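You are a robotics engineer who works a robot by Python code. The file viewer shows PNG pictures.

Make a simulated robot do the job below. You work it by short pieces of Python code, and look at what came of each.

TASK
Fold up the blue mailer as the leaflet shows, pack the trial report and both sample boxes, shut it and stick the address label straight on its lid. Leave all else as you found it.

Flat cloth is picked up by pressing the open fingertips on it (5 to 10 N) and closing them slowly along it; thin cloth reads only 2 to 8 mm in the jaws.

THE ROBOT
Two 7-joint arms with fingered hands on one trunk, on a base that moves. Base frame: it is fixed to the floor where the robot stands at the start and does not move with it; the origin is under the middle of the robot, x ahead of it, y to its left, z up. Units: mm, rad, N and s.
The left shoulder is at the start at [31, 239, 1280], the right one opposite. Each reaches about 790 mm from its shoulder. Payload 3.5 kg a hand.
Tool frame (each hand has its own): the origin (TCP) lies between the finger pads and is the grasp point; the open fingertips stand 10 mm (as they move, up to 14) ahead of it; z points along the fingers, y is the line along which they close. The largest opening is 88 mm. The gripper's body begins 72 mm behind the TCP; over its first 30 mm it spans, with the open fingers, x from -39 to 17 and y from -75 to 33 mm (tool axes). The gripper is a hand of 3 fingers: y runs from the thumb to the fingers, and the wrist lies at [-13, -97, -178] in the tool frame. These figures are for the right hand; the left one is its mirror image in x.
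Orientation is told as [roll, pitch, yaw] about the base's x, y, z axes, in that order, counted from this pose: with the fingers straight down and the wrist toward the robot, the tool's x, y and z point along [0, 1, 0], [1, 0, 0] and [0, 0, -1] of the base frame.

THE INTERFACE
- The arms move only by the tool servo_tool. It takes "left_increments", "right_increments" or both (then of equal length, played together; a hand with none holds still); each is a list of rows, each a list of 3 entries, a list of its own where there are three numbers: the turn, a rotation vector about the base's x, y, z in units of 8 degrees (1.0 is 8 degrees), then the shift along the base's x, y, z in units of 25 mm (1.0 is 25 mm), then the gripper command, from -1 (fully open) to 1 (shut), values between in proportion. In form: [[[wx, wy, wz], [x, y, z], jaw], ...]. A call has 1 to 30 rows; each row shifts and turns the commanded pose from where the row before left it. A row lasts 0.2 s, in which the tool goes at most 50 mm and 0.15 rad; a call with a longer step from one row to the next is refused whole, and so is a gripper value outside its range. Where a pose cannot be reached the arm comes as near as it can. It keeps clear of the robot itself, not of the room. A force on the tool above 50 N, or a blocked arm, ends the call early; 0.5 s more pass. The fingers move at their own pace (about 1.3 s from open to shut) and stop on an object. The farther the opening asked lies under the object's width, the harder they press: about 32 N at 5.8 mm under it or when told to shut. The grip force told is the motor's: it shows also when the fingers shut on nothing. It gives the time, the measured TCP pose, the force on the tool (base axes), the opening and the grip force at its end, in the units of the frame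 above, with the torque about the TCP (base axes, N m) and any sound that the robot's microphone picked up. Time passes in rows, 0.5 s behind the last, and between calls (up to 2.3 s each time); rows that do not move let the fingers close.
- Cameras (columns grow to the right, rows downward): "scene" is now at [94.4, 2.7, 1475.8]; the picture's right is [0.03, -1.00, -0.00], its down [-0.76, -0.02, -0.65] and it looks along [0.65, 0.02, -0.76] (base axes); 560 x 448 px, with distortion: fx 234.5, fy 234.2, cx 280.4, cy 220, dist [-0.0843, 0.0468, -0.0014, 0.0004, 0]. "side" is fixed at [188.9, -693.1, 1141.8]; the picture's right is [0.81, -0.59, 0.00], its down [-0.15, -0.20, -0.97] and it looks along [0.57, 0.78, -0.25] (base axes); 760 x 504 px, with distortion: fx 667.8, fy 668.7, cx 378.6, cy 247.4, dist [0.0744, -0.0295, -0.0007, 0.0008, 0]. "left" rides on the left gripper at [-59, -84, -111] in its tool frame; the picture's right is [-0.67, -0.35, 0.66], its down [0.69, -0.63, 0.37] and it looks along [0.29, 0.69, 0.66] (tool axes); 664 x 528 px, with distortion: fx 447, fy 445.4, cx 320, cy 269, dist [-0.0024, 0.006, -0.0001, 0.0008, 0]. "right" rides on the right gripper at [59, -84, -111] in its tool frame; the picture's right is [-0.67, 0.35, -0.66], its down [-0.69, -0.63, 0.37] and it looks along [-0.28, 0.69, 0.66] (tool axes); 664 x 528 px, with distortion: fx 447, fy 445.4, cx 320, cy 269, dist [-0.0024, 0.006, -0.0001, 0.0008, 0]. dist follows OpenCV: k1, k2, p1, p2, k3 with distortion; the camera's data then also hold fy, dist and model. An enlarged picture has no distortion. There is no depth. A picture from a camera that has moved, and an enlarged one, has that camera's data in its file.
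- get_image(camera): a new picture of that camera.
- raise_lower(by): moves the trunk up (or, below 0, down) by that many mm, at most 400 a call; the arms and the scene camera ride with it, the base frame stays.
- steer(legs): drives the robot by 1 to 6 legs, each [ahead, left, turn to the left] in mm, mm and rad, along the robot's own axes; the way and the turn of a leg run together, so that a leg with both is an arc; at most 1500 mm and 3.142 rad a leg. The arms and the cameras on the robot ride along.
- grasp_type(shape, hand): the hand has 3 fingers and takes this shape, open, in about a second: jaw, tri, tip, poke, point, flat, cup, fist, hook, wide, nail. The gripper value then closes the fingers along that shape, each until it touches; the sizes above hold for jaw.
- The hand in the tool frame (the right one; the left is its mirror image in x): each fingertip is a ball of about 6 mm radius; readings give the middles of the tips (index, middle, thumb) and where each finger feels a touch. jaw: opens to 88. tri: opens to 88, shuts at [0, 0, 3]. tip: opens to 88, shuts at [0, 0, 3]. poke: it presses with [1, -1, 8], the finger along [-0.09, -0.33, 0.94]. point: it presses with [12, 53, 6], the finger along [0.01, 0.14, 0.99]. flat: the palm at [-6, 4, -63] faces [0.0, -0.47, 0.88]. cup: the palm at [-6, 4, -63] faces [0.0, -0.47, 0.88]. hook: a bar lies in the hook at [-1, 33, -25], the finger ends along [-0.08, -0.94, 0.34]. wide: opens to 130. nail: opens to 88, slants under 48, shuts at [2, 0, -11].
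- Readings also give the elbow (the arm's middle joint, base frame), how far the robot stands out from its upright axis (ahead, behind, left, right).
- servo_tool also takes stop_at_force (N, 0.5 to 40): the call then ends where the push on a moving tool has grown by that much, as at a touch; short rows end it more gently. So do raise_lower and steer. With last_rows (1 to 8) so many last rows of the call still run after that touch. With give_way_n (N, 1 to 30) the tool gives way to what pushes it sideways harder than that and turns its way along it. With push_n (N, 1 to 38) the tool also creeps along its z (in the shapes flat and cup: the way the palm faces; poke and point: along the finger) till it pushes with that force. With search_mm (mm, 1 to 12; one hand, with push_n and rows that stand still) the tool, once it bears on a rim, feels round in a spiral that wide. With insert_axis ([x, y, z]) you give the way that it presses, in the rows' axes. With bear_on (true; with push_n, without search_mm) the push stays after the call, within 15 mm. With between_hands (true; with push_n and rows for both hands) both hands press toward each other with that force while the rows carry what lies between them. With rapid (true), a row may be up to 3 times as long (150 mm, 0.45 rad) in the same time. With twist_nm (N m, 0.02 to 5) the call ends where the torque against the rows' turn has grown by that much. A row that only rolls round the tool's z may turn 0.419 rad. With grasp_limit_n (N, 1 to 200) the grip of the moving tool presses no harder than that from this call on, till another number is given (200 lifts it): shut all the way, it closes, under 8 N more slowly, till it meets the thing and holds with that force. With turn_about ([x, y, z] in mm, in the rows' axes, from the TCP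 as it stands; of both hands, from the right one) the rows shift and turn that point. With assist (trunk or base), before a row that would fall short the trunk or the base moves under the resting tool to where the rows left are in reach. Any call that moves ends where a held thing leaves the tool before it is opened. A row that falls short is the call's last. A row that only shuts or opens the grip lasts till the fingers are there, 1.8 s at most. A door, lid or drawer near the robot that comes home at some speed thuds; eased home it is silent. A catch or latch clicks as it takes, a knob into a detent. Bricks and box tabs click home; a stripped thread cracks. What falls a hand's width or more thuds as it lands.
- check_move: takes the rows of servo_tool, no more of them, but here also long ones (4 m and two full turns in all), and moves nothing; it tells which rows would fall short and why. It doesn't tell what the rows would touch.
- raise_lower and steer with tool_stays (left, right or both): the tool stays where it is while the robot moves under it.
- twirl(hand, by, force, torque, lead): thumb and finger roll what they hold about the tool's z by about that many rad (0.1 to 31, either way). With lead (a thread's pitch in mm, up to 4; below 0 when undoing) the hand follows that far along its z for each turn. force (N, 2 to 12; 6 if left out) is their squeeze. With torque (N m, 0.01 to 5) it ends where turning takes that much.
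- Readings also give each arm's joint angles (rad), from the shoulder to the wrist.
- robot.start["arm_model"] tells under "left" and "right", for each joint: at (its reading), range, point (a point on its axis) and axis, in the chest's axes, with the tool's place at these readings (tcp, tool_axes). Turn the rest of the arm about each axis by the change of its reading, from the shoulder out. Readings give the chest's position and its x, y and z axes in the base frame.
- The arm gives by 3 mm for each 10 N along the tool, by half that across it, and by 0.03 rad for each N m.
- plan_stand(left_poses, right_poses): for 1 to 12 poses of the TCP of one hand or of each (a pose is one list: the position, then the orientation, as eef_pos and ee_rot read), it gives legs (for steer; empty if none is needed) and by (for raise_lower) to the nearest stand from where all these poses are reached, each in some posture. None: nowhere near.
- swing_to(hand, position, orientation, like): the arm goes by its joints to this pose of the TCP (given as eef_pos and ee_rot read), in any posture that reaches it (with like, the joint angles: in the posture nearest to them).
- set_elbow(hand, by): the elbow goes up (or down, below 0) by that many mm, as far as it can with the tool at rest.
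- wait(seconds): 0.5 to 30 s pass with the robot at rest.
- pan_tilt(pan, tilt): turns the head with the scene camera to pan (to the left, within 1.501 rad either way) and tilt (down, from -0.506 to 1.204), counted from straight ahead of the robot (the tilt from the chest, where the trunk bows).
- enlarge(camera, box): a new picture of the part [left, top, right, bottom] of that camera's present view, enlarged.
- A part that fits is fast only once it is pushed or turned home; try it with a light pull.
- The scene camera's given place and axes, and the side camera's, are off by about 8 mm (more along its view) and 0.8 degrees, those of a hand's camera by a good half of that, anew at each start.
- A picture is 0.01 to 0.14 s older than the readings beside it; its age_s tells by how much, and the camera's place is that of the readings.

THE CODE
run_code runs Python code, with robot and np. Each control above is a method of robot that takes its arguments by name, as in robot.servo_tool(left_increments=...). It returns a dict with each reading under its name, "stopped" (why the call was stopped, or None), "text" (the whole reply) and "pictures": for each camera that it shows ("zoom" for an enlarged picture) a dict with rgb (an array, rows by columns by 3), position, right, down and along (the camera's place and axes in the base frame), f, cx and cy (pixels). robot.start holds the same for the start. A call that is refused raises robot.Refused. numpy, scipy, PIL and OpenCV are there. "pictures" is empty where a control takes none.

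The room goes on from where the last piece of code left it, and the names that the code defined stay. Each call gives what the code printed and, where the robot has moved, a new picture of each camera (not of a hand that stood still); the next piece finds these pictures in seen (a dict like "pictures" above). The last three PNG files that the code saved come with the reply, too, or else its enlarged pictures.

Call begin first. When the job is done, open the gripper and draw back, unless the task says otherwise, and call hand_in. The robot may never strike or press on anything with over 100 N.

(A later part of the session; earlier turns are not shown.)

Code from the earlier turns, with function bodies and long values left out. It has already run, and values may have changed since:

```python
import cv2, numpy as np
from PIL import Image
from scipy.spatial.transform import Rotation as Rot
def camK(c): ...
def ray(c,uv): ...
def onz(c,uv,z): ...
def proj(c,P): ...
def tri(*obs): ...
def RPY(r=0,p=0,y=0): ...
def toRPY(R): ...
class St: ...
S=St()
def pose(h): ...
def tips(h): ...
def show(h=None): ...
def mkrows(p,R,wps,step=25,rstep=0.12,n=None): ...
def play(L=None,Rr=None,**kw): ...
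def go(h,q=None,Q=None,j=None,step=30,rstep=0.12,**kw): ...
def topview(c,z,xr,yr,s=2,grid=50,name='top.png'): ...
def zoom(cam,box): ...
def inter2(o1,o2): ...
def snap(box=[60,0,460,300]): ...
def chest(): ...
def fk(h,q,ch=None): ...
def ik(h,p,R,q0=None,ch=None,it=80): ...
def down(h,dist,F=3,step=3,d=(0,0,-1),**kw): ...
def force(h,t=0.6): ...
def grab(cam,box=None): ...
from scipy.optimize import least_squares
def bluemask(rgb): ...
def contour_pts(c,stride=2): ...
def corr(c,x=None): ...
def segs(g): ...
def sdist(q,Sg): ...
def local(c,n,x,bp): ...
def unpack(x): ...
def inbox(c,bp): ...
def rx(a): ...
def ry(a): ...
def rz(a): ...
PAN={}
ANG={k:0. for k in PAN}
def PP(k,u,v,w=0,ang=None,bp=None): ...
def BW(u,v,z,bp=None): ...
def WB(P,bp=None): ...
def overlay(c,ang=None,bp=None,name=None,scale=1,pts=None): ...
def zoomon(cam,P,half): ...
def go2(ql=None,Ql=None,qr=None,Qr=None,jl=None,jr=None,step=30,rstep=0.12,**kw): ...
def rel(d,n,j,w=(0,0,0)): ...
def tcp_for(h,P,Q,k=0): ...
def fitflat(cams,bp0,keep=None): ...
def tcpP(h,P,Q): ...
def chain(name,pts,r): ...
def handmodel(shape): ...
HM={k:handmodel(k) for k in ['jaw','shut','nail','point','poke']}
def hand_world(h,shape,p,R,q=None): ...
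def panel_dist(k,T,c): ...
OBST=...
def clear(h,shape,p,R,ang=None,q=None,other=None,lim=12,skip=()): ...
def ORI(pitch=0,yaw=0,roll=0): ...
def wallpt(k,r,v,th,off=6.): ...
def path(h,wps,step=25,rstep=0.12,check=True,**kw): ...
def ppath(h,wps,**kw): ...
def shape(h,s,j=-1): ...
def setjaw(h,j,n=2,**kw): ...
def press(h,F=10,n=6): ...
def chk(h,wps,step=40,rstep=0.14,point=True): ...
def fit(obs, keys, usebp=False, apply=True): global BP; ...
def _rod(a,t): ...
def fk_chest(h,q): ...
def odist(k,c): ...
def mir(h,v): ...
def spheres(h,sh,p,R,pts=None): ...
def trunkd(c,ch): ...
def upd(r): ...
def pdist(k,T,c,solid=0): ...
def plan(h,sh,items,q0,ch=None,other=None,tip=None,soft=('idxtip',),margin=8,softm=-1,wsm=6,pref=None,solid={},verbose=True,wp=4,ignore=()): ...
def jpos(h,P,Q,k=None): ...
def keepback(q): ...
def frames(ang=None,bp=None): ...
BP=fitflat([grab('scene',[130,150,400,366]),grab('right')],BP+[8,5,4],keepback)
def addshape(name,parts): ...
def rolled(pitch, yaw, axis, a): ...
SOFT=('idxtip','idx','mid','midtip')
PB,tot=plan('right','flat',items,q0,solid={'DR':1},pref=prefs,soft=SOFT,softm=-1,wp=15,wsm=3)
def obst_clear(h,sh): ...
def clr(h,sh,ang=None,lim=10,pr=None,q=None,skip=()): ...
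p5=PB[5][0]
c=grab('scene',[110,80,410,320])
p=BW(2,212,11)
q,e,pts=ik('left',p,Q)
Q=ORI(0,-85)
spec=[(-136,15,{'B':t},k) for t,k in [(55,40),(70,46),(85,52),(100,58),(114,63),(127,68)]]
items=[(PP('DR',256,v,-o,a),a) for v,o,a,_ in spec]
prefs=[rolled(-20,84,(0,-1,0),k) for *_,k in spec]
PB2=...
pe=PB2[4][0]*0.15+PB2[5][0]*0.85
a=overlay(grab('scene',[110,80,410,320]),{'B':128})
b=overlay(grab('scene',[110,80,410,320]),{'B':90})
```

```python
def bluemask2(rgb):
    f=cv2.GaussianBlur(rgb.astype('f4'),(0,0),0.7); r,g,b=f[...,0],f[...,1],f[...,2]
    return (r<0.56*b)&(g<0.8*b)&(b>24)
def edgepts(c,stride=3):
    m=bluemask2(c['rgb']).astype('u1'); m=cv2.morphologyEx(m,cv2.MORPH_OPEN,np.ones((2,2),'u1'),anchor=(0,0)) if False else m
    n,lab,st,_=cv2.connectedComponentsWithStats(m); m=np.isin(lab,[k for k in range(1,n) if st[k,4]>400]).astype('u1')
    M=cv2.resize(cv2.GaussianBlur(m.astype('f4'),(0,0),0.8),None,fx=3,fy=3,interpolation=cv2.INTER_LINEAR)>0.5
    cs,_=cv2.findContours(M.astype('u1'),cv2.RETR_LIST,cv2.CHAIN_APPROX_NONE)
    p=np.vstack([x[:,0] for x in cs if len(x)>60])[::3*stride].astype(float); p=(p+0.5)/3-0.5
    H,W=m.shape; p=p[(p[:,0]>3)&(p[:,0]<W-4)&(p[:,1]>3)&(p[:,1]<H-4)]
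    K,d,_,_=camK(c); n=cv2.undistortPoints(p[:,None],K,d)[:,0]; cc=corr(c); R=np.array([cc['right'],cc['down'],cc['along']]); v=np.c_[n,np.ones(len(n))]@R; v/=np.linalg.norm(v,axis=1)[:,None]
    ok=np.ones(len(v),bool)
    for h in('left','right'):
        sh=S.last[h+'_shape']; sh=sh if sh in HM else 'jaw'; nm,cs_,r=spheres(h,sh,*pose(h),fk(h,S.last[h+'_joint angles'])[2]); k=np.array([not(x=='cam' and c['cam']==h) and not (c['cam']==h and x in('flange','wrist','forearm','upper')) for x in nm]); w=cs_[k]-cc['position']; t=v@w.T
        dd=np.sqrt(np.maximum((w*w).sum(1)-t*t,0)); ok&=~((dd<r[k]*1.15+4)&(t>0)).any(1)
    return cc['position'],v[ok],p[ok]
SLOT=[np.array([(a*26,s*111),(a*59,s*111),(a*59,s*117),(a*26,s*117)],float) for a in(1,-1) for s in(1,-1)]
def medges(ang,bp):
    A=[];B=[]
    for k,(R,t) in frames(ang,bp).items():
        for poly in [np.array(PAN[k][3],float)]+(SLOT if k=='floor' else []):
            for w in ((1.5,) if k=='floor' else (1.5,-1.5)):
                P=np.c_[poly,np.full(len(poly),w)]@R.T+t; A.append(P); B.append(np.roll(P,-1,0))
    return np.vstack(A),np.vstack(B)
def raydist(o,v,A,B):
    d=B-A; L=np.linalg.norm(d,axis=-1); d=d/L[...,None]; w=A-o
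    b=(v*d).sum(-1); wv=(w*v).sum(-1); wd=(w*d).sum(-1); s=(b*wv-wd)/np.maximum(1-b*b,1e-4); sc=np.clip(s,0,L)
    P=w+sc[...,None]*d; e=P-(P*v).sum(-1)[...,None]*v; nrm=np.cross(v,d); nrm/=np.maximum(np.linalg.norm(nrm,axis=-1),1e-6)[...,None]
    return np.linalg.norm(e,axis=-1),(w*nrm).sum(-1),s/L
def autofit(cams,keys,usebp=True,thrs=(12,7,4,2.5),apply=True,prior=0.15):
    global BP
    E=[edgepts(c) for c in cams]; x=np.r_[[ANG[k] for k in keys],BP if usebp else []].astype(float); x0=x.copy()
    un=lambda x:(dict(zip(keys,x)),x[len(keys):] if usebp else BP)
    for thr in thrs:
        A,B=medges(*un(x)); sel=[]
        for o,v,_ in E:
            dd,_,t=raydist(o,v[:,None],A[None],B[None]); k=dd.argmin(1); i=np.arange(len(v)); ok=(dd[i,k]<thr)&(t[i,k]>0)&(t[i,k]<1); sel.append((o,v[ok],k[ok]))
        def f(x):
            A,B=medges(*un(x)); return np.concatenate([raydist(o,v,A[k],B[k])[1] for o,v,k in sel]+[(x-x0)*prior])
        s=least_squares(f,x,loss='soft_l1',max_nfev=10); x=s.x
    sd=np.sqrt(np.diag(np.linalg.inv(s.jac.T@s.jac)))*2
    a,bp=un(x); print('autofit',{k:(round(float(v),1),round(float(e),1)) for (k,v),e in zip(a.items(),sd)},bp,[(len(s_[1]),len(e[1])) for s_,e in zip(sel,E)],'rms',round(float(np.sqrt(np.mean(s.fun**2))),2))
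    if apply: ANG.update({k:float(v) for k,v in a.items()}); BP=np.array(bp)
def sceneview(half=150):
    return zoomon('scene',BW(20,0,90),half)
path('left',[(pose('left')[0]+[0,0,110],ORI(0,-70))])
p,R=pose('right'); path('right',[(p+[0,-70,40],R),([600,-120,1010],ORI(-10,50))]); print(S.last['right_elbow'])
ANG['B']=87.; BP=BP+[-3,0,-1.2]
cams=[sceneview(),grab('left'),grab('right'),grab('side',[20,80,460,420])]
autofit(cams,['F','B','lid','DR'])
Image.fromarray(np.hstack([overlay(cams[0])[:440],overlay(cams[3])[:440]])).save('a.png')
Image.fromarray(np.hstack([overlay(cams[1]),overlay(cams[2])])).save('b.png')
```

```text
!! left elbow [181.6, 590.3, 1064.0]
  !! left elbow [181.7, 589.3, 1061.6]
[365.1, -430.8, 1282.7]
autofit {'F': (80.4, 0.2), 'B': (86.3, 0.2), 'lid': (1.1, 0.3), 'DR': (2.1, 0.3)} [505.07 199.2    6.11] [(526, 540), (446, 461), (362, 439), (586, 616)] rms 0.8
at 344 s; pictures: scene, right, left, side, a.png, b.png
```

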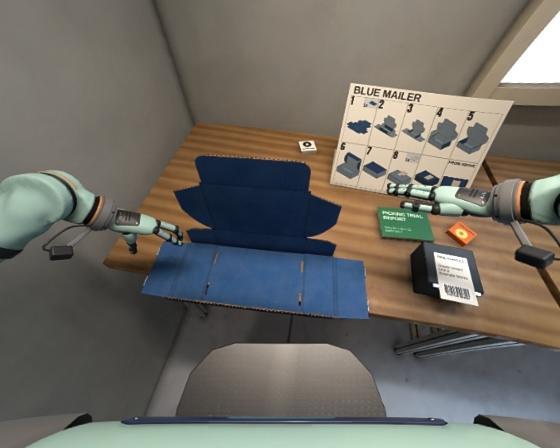

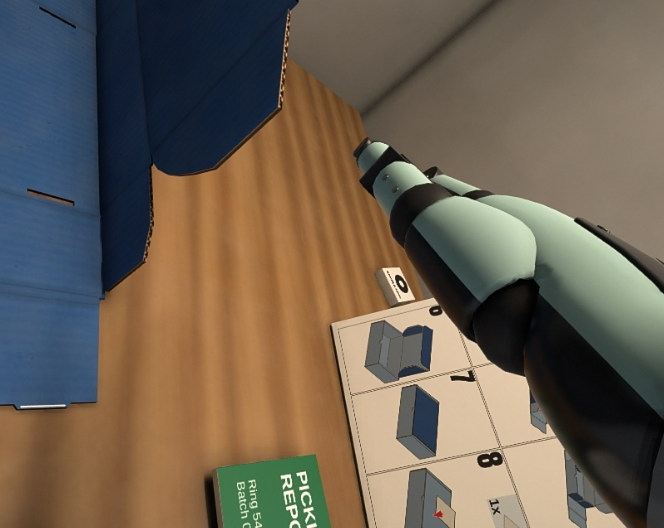

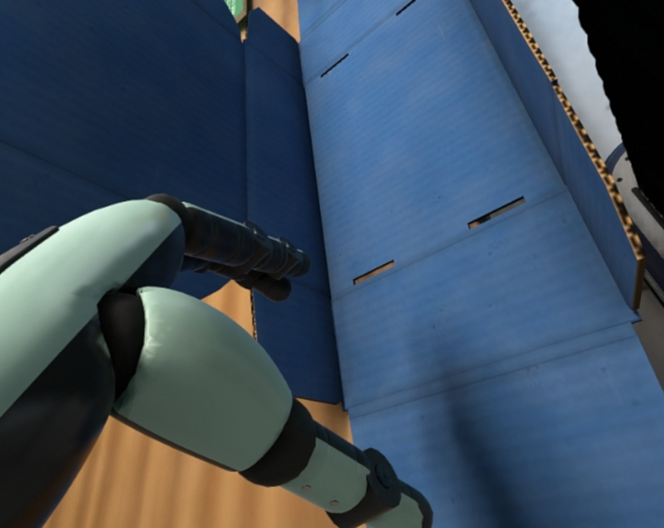

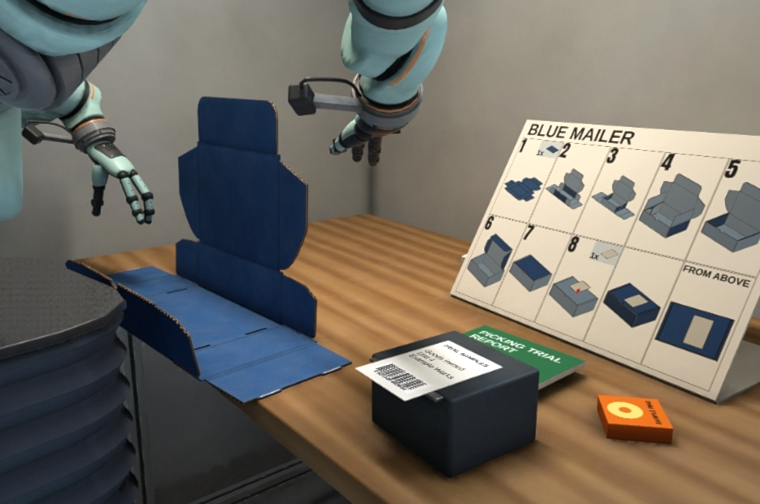

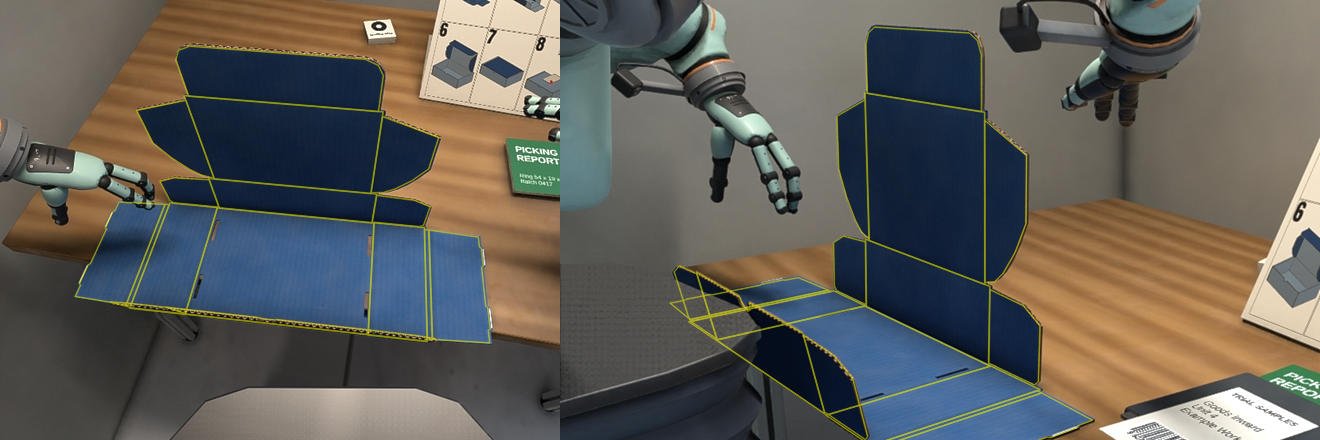

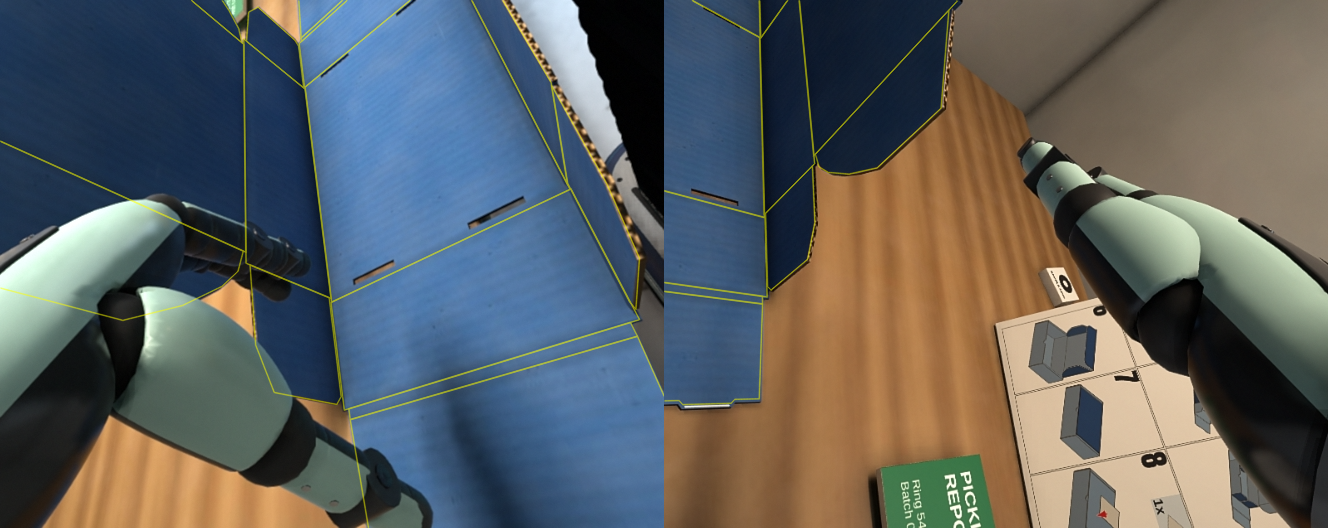

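```python
r=upd(robot.steer(legs=[[-135,0,0],[0,22,0],[0,0,-0.14]])); print(r['robot x, y, heading'])
r=upd(robot.raise_lower(by=70)); print(r['chest position'],r['left_elbow'],r['right_elbow']); show()
shape('right','point')
QH=ORI(0,-50); pH=BW(12,35,11); qH,e,pts=ik('left',pH,QH,[0.37,0.28,-0.52,1.44,0.98,-1.15,-0.12]); print(qH,e,pts[3])
print(clr('left','jaw',{'F':135},pr=(pH,QH),q=qH,skip=('floor',),lim=15))
HL=spheres('left','jaw',pH,QH,pts)
items=[(PP('F',-140,-30,-7.5,{'F':t}),{'F':t}) for t in (70,90,110,132)]
q0,e,_=ik('right',tcpP('right',items[0][0],ORI(-25,30)),ORI(-25,30),[0.2,0.5,-0.8,1.8,0.3,-1,1.2])
PF,_=plan('right','point',items,q0,solid={'F':1},other=HL,pref=ORI(-25,30),wp=10)
```

```text
[44.0, 54.8, 0.074]
  !! left elbow [122.9, 585.5, 1186.6]
[31.4, 55.4, 1246.3] [122.9, 585.5, 1186.6] [156.5, -467.2, 1323.2]
left pos [394.3, 360.1, 982.6] rot [ -0.6   1.3 -70.5] F [0.3, 0.0, -0.2] w 87.9 ff 0.1 jaw
right pos [435.7, -180.5, 1080.6] rot [  0.1 -10.3  49.7] F [-0.1, 0.4, 0.5] w 80.6 ff 0.1 flat
  !! left elbow [121.3, 588.9, 1187.0]
[ 0.4   0.41 -0.41  1.5   1.12 -1.24 -0.1 ] 0.0006690720824308297 [181.09 407.02 992.06]
{'thumb/F': 3, 'thenar/F': 6}
0 [ -2. -32.  33.] err 0.2 [ 0.2  0.4 -1.1  1.9 -0.5 -0.8  1.3] {'idx/F': 5, 'idxtip/F': 0}
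1 [ -1. -28.  30.] err 0.0 [ 0.2  0.4 -1.1  1.9 -0.3 -0.9  1.3] {'idxtip/F': 0}
2 [ -0. -26.  30.] err 0.0 [ 0.3  0.4 -1.1  1.8 -0.2 -0.9  1.2] {'idxtip/F': 0}
3 [ -0. -25.  30.] err 0.0 [ 0.4  0.4 -1.1  1.8 -0.2 -0.9  1.2] {'idxtip/F': 0}
at 348 s; pictures: scene, right, left, side
```

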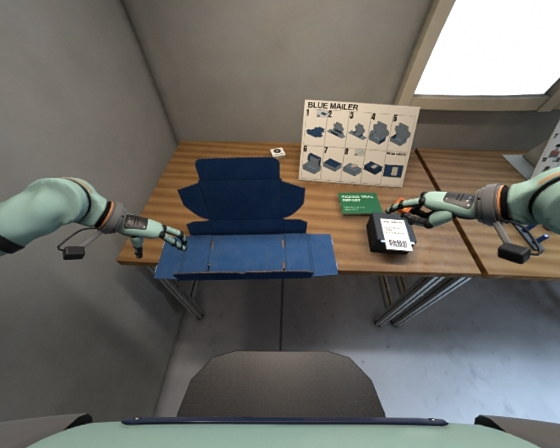

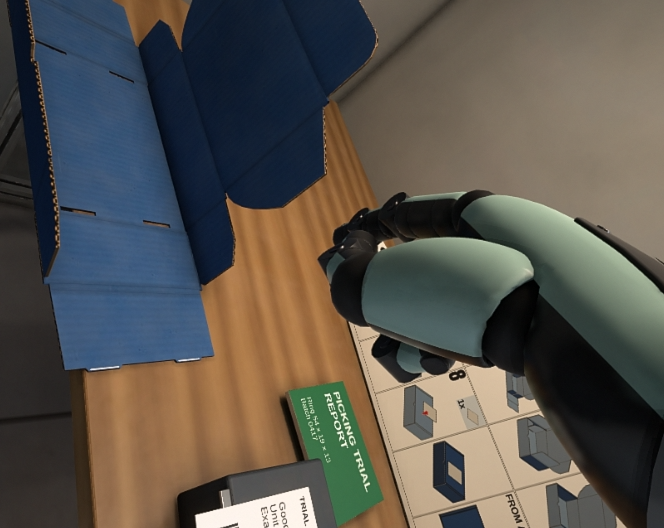

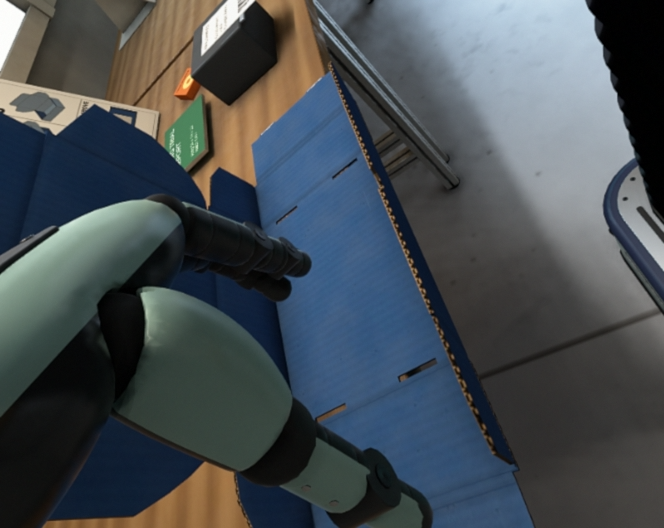

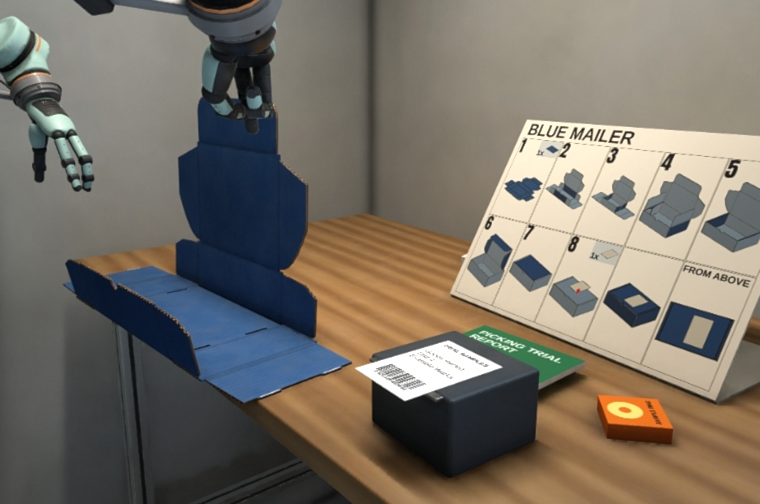

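```python
def cursh(h):
    s=S.last[h+'_shape']
    if s in('jaw','tri','tip'): return 'shut' if S.last[h+'_grip_width']<30 else 'jaw'
    return s if s in HM else 'jaw'
def cur_spheres(h): return spheres(h,cursh(h),*pose(h),fk(h,S.last[h+'_joint angles'])[2])
def sweep(h,wps,ang=None,sh=None,skip=()):
    p,R=pose(h); q=np.array(S.last[h+'_joint angles']); T=frames(ang); o=cur_spheres('left' if h=='right' else 'right'); sh=sh or cursh(h); worst={}
    for i,w in enumerate(wps):
        p1=np.array(w[0],float); R1=R if w[1] is None else w[1]; rv=Rot.from_matrix(R1@R.T).as_rotvec(); n=int(max(np.linalg.norm(p1-p)/12,np.linalg.norm(rv)/0.07))+1
        for t in np.arange(1,n+1)/n:
            P=p+(p1-p)*t; Q=Rot.from_rotvec(rv*t).as_matrix()@R; q,e,pts=ik(h,P,Q,q,it=15); nm,c,r=spheres(h,sh,P,Q,pts)
            dd={k:pdist(k,T,c)-r for k in PAN}; dd.update({k:odist(k,c)-r for k in OBST}); dd['other']=(np.linalg.norm(c[:,None]-o[1],axis=2)-o[2]).min(1)-r
            for k,d in dd.items():
                j=int(d.argmin())
                if k not in skip and d[j]<worst.get(k,(99,))[0]: worst[k]=(round(float(d[j])),nm[j],i,round(float(t),2))
        p,R=p1,R1
    return worst
def transit(h,wps,lim=4,skip=(),step=25,rstep=0.12,**kw):
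    w=sweep(h,wps,skip=skip); bad={k:v for k,v in w.items() if v[0]<lim}
    if bad: print('CLEARANCE',bad); raise RuntimeError('too close')
    print('min clearance',sorted(w.items(),key=lambda a:a[1][0])[:2])
    for wp in wps: r=path(h,[wp],step=step,rstep=rstep,**kw)
    return r
def hold(h,u,v,yaw,F=15,via=()):
    Q=ORI(0,yaw)
    transit(h,list(via)+[(BW(u,v,105),Q),(BW(u,v,19),Q)]); down(h,12,F=3,step=1.5); press(h,F)
def follow(h,pl,step=7,rstep=0.07): return path(h,[(p,R) for p,R,*_ in pl],step=step,rstep=rstep)
hold('left',16,35,-55)
transit('right',[(PF[0][0]+[-25,-15,60],PF[0][1]),(PF[0][0]+[-8,0,0],PF[0][1])])
follow('right',PF); print(force('right',1)); follow('right',PF[2::-1])
ANG['F']=90; cams=[sceneview(),grab('left'),grab('side',[20,80,460,420])]; autofit(cams,['F','B'])
```

```text
min clearance [('floor', (7, 'midtip', 1, 1.0)), ('table', (10, 'midtip', 1, 1.0))]
STOPPED stopped in row 7 (left hand): the force on the tool changed by as much as was asked; the commanded pose now lies on the row's line, as far along as the tool got
press [518.1, 235.3, 811.7] [-1.5, 3.0, 15.1] [None, [7.4, 53.0, 8.8], [0.1, -50.9, 5.3]]
min clearance [('F', (18, 'idxtip', 1, 1.0)), ('eFR', (56, 'idxtip', 0, 0.93))]
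[-4.  -0.8  1.4]
autofit {'F': (97.1, 0.2), 'B': (86.4, 0.1)} [505.2  199.22   6.15] [(378, 442), (574, 616), (533, 581)] rms 0.81
at 368 s; pictures: scene, right, left, side, 365_zoom.png, 367_zoom.png
```

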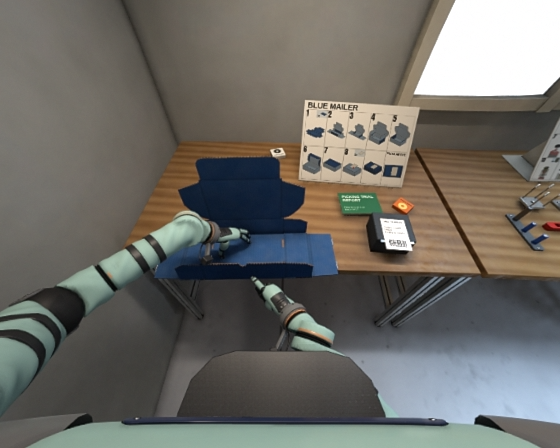

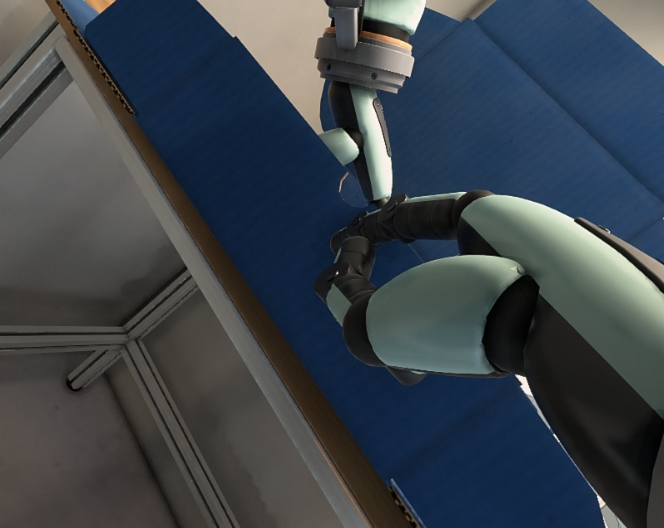

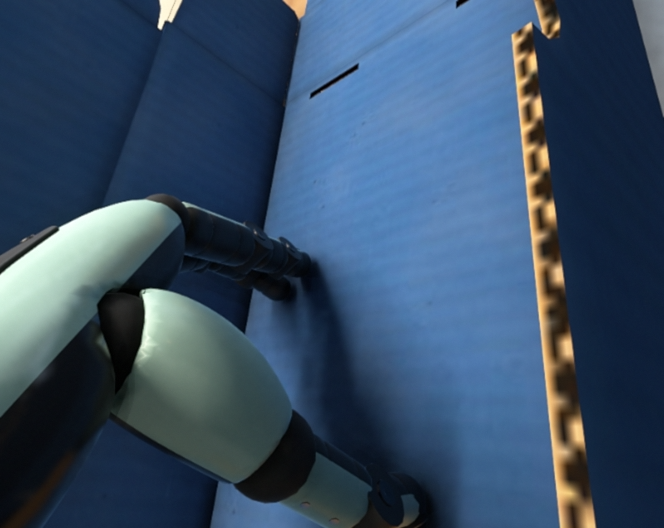

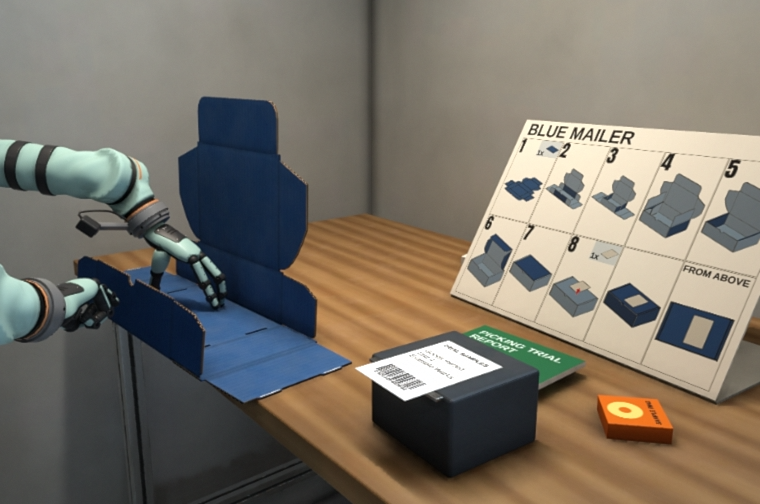

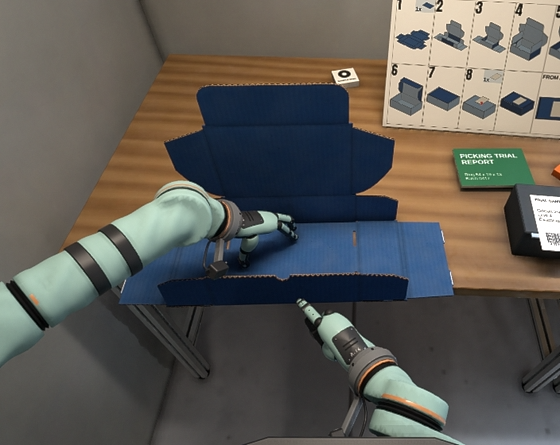

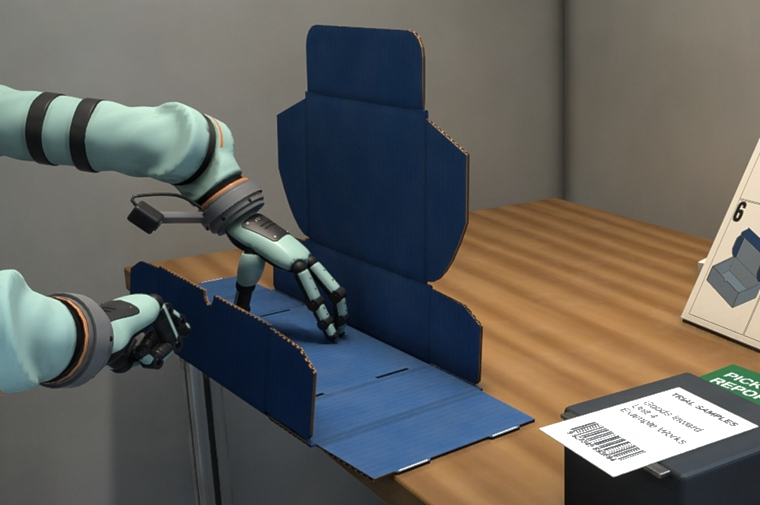

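```python
HL=cur_spheres('left')
def earplan(h,k,angs,yaws,q0,pit=-15,d=55,z=47,extra={},other=None,**kw):
    s=1 if k[-1]=='L' else -1; f=-1 if k[1]=='F' else 1
    items=[(PP(k,f*(80+z),s*(117+d),-7.5,{k:t,**extra}),{k:t,**extra}) for t in angs]; prefs=[ORI(pit,y) for y in yaws]
    q0,e,_=ik(h,tcpP(h,items[0][0],prefs[0]),prefs[0],q0)
    return plan(h,'point',items,q0,solid={k:1},other=other,pref=prefs,wp=8,wsm=4,**kw)[0]
PE=earplan('right','eFR',(-12,15,40,65,90,112,134),(20,30,45,60,75,88,95),S.last['right_joint angles'],extra={'F':91},other=HL)
PE2=earplan('right','eBR',(-12,15,40,65,90,112,134),(85,88,90,90,88,82,75),PE[-1][2],extra={'F':91,'eFR':95},other=HL,d=58,z=42)
```

```text
0 [ -3. -19.  19.] err 0.1 [-0.3  0.2 -0.5  2.1  0.  -0.9  0.4] {'idxtip/eFR': 0}
1 [ -2. -18.  27.] err 0.1 [-0.1  0.3 -0.5  2.   0.3 -0.9  0.3] {'idxtip/eFR': 0}
2 [ -2. -18.  39.] err 0.1 [ 0.1  0.4 -0.5  1.9  0.7 -0.8  0.1] {'idxtip/eFR': 0}
3 [ -2. -17.  53.] err 0.1 [ 0.2  0.5 -0.6  1.7  1.1 -0.8 -0.2] {'idxtip/eFR': 0}
4 [ -0. -18.  69.] err 0.1 [ 0.4  0.5 -0.6  1.5  1.6 -0.9 -0.7] {'idxtip/eFR': 0}
5 [  1. -18.  84.] err 0.1 [ 0.6  0.4 -0.7  1.2  1.9 -1.2 -0.9] {'idxtip/eFR': 0}
6 [  3. -19.  94.] err 0.1 [ 0.7  0.3 -0.7  1.   2.1 -1.4 -1.1] {}
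0 [12. 21. 49.] err 0.9 [ 1.2  0.3 -1.1  0.6  1.9 -1.3 -0.1] {'idx/eBR': 1}
1 [19.  4. 62.] err 0.6 [ 1.   0.4 -0.9  0.6  2.1 -1.4 -0.5] {'idx/eBR': 2}
2 [ 10. -14.  77.] err 0.3 [ 0.9  0.4 -0.7  0.6  2.2 -1.4 -1.1] {'idx/eBR': 4}
3 [  3. -18.  87.] err 0.1 [ 0.9  0.3 -0.7  0.6  2.3 -1.4 -1.2] {'idxtip/eBR': 0}
4 [  1. -18.  88.] err 0.0 [ 0.8  0.4 -0.7  0.7  2.2 -1.3 -1.2] {'idxtip/eBR': 0}
5 [ -0. -19.  83.] err 0.0 [ 0.8  0.4 -0.7  0.9  2.1 -1.2 -1.1] {'idxtip/eBR': 0}
6 [ -1. -19.  76.] err 0.1 [ 0.7  0.4 -0.8  1.   1.9 -0.9 -1. ] {'idxtip/eBR': 0}
at 368 s; pictures: none, as the robot has not moved
```

```python
transit('right',[(pose('right')[0]+[-20,0,0],None),(PE[0][0]+[-10,0,0],PE[0][1])])
for i in range(0,7,2):
    follow('right',PE[max(0,i-1):i+1]); print(i,force('right'),S.last.get('right_touch'))
a=overlay(sceneview(),{'eFR':134,'F':91})
follow('right',PE[5:2:-1])
ANG.update(F=91,eFR=97); cams=[sceneview(),grab('left'),grab('right'),grab('side',[20,80,460,420])]; autofit(cams,['F','B','eFR'])
Image.fromarray(np.hstack([a,overlay(cams[0])])).save('a.png'); overlay(cams[1],name='b.png');
```

```text
min clearance [('eFR', (26, 'idxtip', 1, 1.0)), ('F', (32, 'idxtip', 1, 0.67))]
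0 [ 0.  -0.2  0.2] None
2 [-5.6 -2.6  1.2] [[10.3, 60.9, 1.9], None, None]
4 [-3.3 -7.3  8.1] [[9.7, 55.9, 4.0], None, None]
6 [-2.6  1.4  3.9] [[8.8, 52.2, 1.5], None, [7.6, 5.3, -18.3]]
autofit {'F': (85.5, 0.2), 'B': (84.7, 0.1), 'eFR': (98.3, 1.6)} [513.08 205.61   9.72] [(233, 327), (298, 579), (289, 596), (278, 380)] rms 0.98
at 388 s; pictures: scene, right, side, a.png, b.png
```

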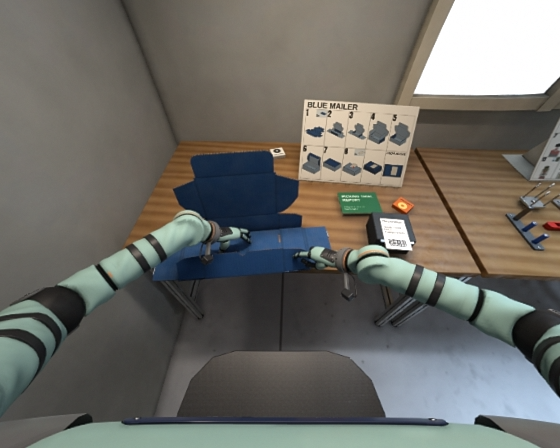

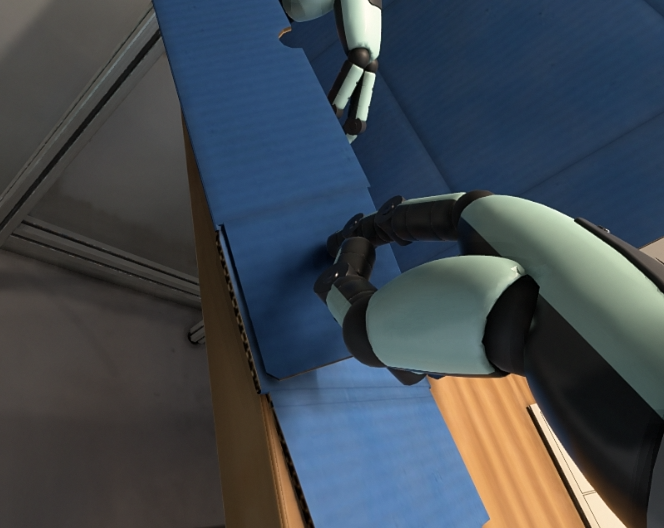

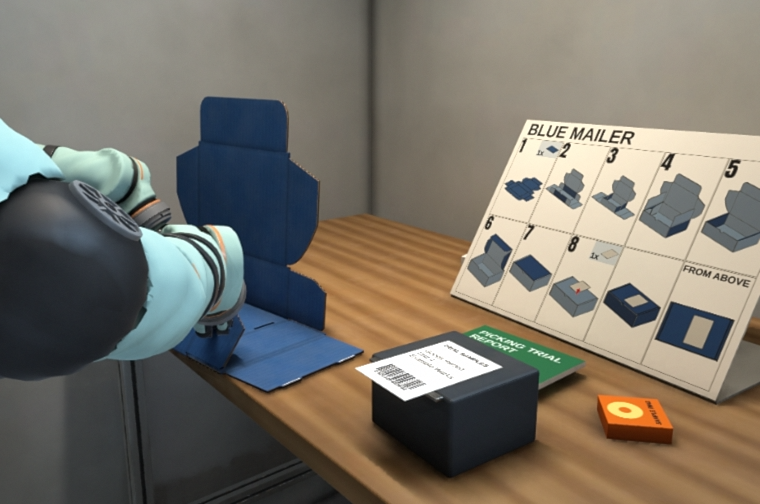

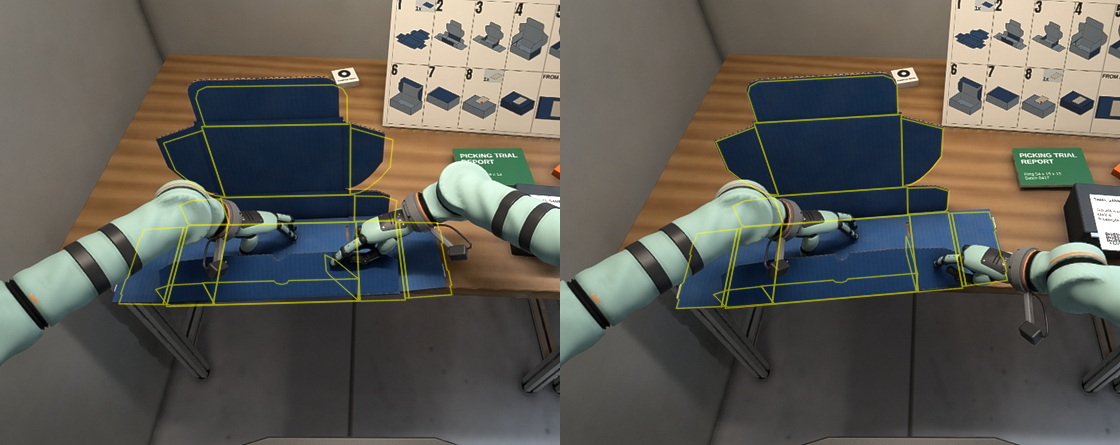

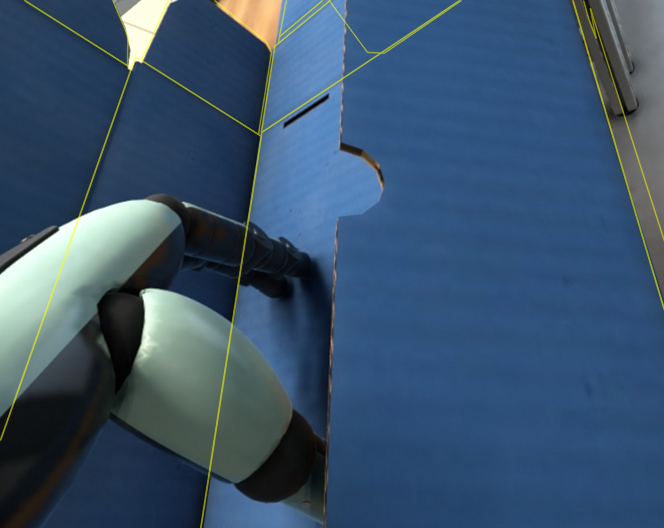

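```python
p,R=pose('right'); path('right',[(p+[-25,-10,25],R),(p+[-70,-40,60],R)],step=8); print(force('right'))
ANG.update(F=110,eFR=5,B=86); BP=np.array([515,203,10.])
cams=[sceneview(),grab('left'),grab('right'),grab('side',[20,80,460,420])]; autofit(cams,['F','B','eFR'],thrs=(20,12,7,4,2.5))
Image.fromarray(np.hstack([overlay(cams[0])[:440],overlay(cams[3])[:440]])).save('a.png')
Image.fromarray(np.hstack([overlay(cams[1]),overlay(cams[2])])).save('b.png')
```

```text
[-1.4  0.2 -0.1]
autofit {'F': (106.4, 0.2), 'B': (84.7, 0.1), 'eFR': (3.6, 0.4)} [514.42 206.28  10.26] [(349, 415), (582, 627), (388, 496), (415, 457)] rms 0.89
at 396 s; pictures: scene, right, side, a.png, b.png
```

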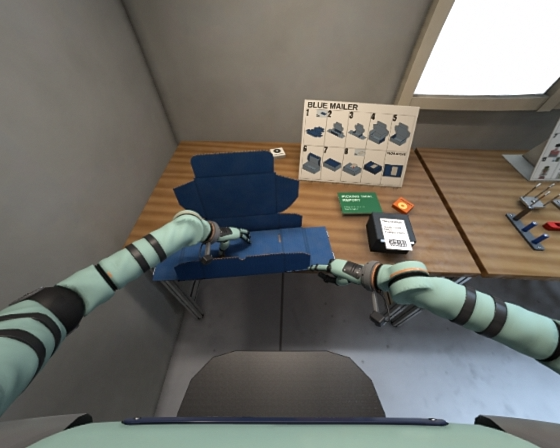

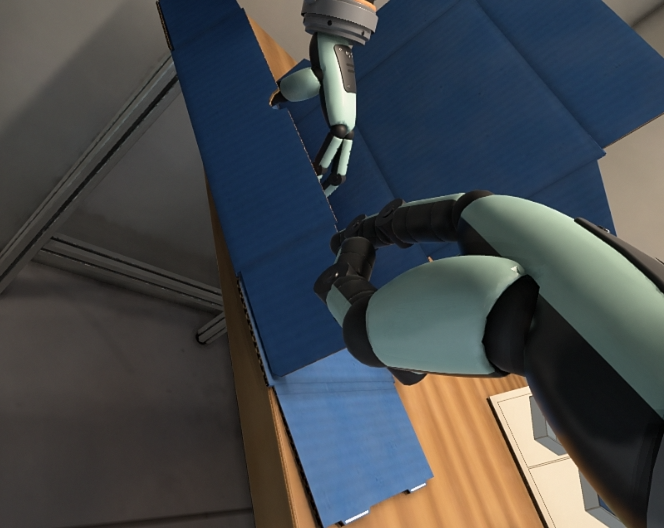

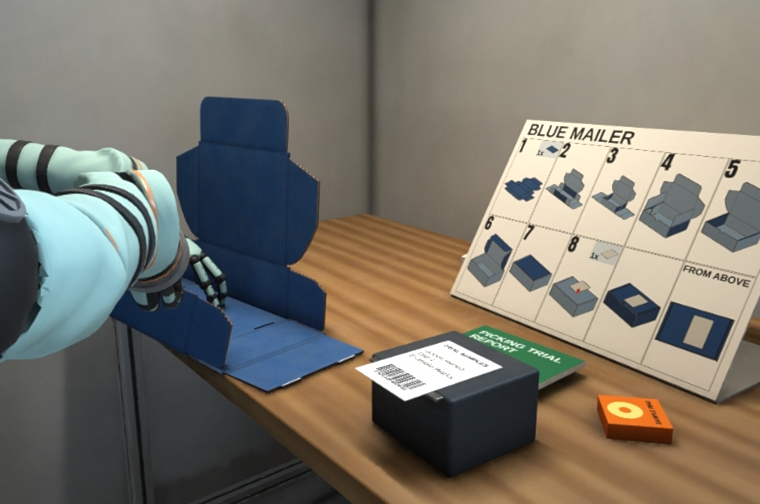

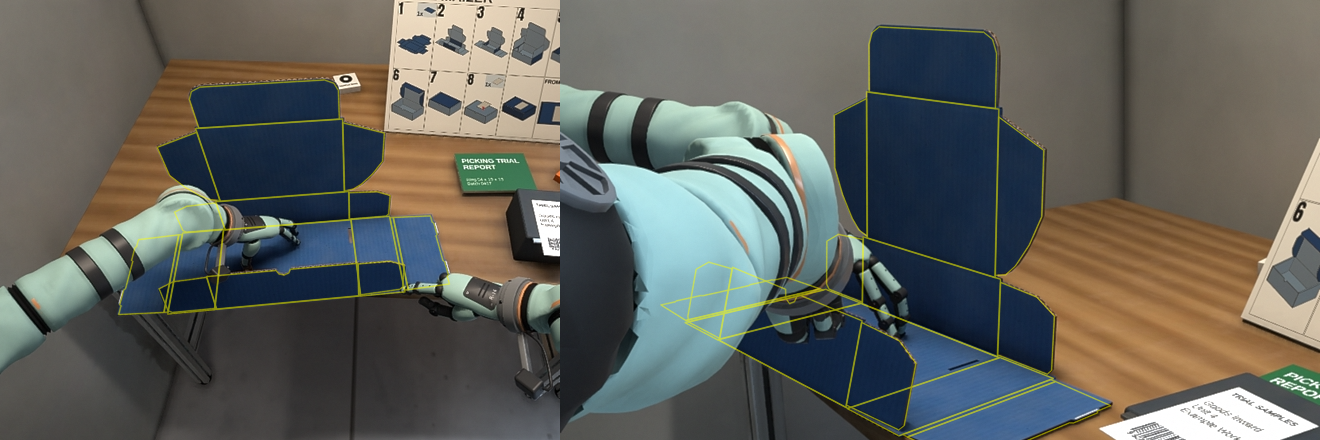

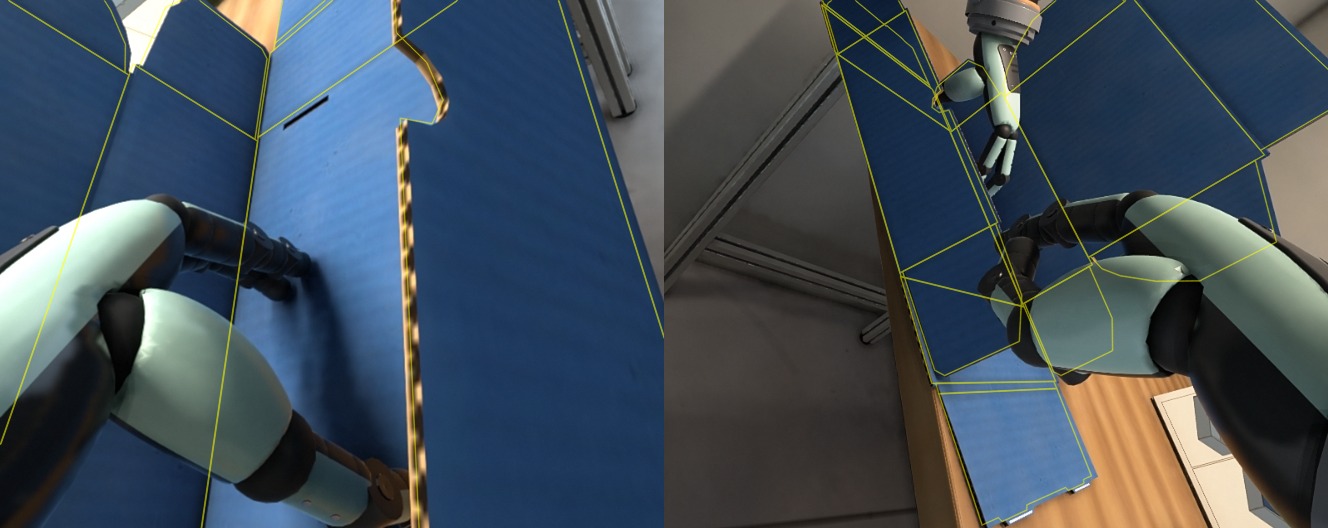

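```python
HL=cur_spheres('left')
items=[(PP('F',-140,-85,7.5,{'F':t}),{'F':t}) for t in (118,100,88,78)]
q0,e,_=ik('right',tcpP('right',items[0][0],ORI(5,65)),ORI(5,65))
PF,_=plan('right','point',items,q0,solid={'F':-1},other=HL,pref=ORI(5,70),wp=10,margin=4)
transit('right',[(pose('right')[0]+[0,0,70],None),(PF[0][0]+[0,0,60],PF[0][1]),PF[0][:2]])
follow('right',PF,step=5); print(force('right'),S.last.get('right_touch'))
follow('right',PF[2:0:-1],step=5); path('right',[(pose('right')[0]+[0,0,50],None)])
ANG['F']=88; cams=[sceneview(),grab('left'),grab('right')]; autofit(cams,['F','B','eFR'])
```

```text
0 [23. 13. 77.] err 0.4 [ 1.1  0.4 -1.2  0.9  2.2 -1.5 -0.3] {'idx/F': -2, 'idxtip/F': -1}
1 [18. 11. 77.] err 0.2 [ 1.1  0.5 -1.2  1.2  2.  -1.3 -0.2] {'idx/F': 0}
2 [11.  9. 75.] err 0.1 [ 1.   0.6 -1.2  1.4  1.8 -1.2 -0.1] {'idx/F': 1}
3 [ 6.  7. 73.] err 0.1 [ 1.   0.6 -1.2  1.6  1.6 -1.1 -0. ] {'idx/F': 2}
min clearance [('F', (7, 'idxtip', 2, 0.67)), ('eFR', (10, 'thumb', 2, 1.0))]
[ 0.8  0.  -0.4] [[16.3, 50.8, 1.4], None, None]
autofit {'F': (93.9, 0.1), 'B': (84.3, 0.1), 'eFR': (1.2, 0.3)} [513.51 206.34   9.87] [(329, 418), (660, 681), (763, 831)] rms 0.8
at 411 s; pictures: scene, right, side, 418_zoom.png
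```

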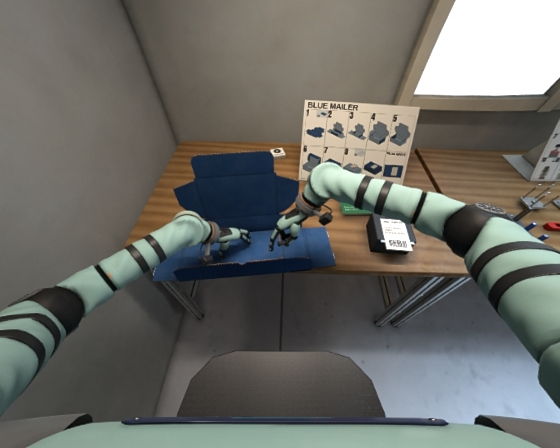

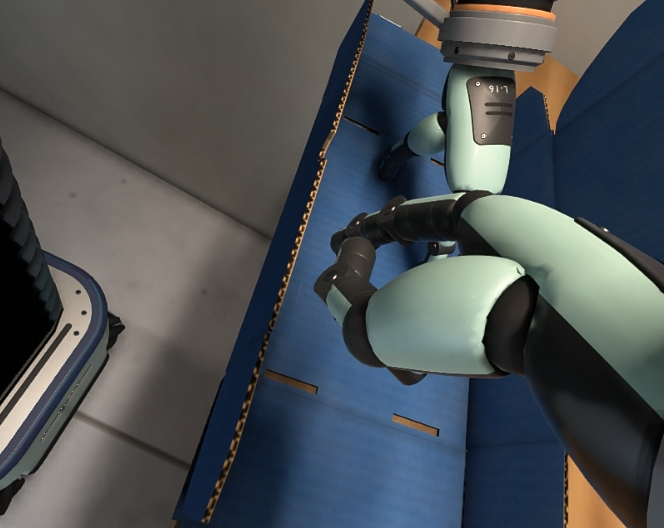

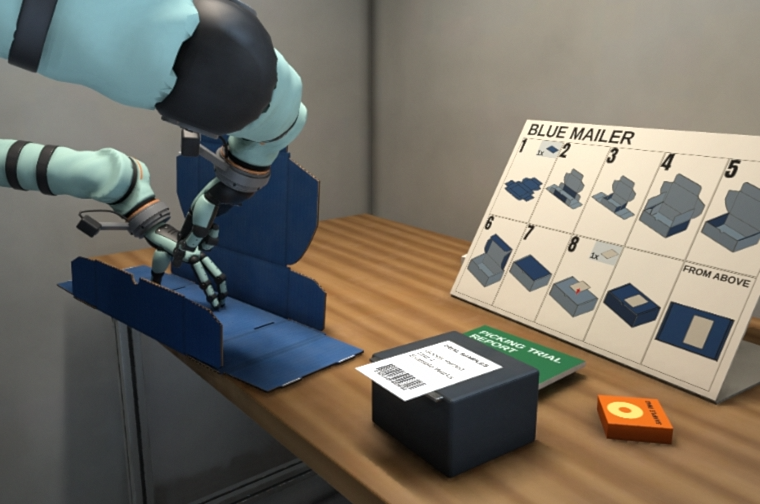

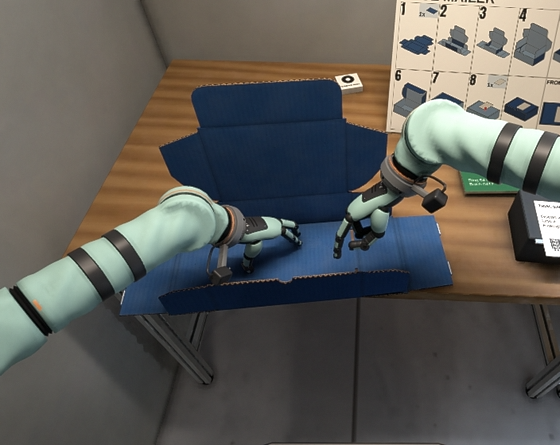

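```python
items=[(PP('F',-140,-85,7.5,{'F':t}),{'F':t}) for t in (106,90,72,56)]
PF,_=plan('right','point',items,S.last['right_joint angles'],solid={'F':-1},other=HL,pref=ORI(5,70),wp=10,margin=4)
transit('right',[PF[0][:2]],lim=2)
follow('right',PF,step=5); print(force('right',1),S.last.get('right_touch'))
follow('right',PF[2::-1],step=5); path('right',[(pose('right')[0]+[0,0,50],None)])
ANG['F']=84; cams=[sceneview(),grab('left'),grab('right')]; autofit(cams,['F','B','eFR'])
```

```text
0 [19. 11. 78.] err 0.3 [ 1.1  0.5 -1.2  1.2  2.1 -1.3 -0.2] {'idx/F': -1}
1 [13.  9. 75.] err 0.2 [ 1.   0.6 -1.2  1.4  1.8 -1.2 -0.1] {'idx/F': 1}
2 [ 5.  7. 73.] err 0.0 [ 0.9  0.6 -1.2  1.7  1.6 -1.1  0. ] {'idx/F': 3}
3 [ 2.  6. 71.] err 0.0 [ 0.9  0.7 -1.2  1.8  1.4 -1.1  0.1] {}
min clearance [('F', (10, 'idxtip', 0, 0.6)), ('eFR', (13, 'thumb', 0, 1.0))]
[2.1 0.5 0.1] [[16.0, 53.2, 2.6], None, None]
autofit {'F': (73.6, 0.2), 'B': (84.4, 0.1), 'eFR': (1.8, 0.4)} [513.45 206.41   9.98] [(374, 467), (220, 237), (456, 534)] rms 0.88
at 423 s; pictures: scene, right, side, 432_zoom.png
```

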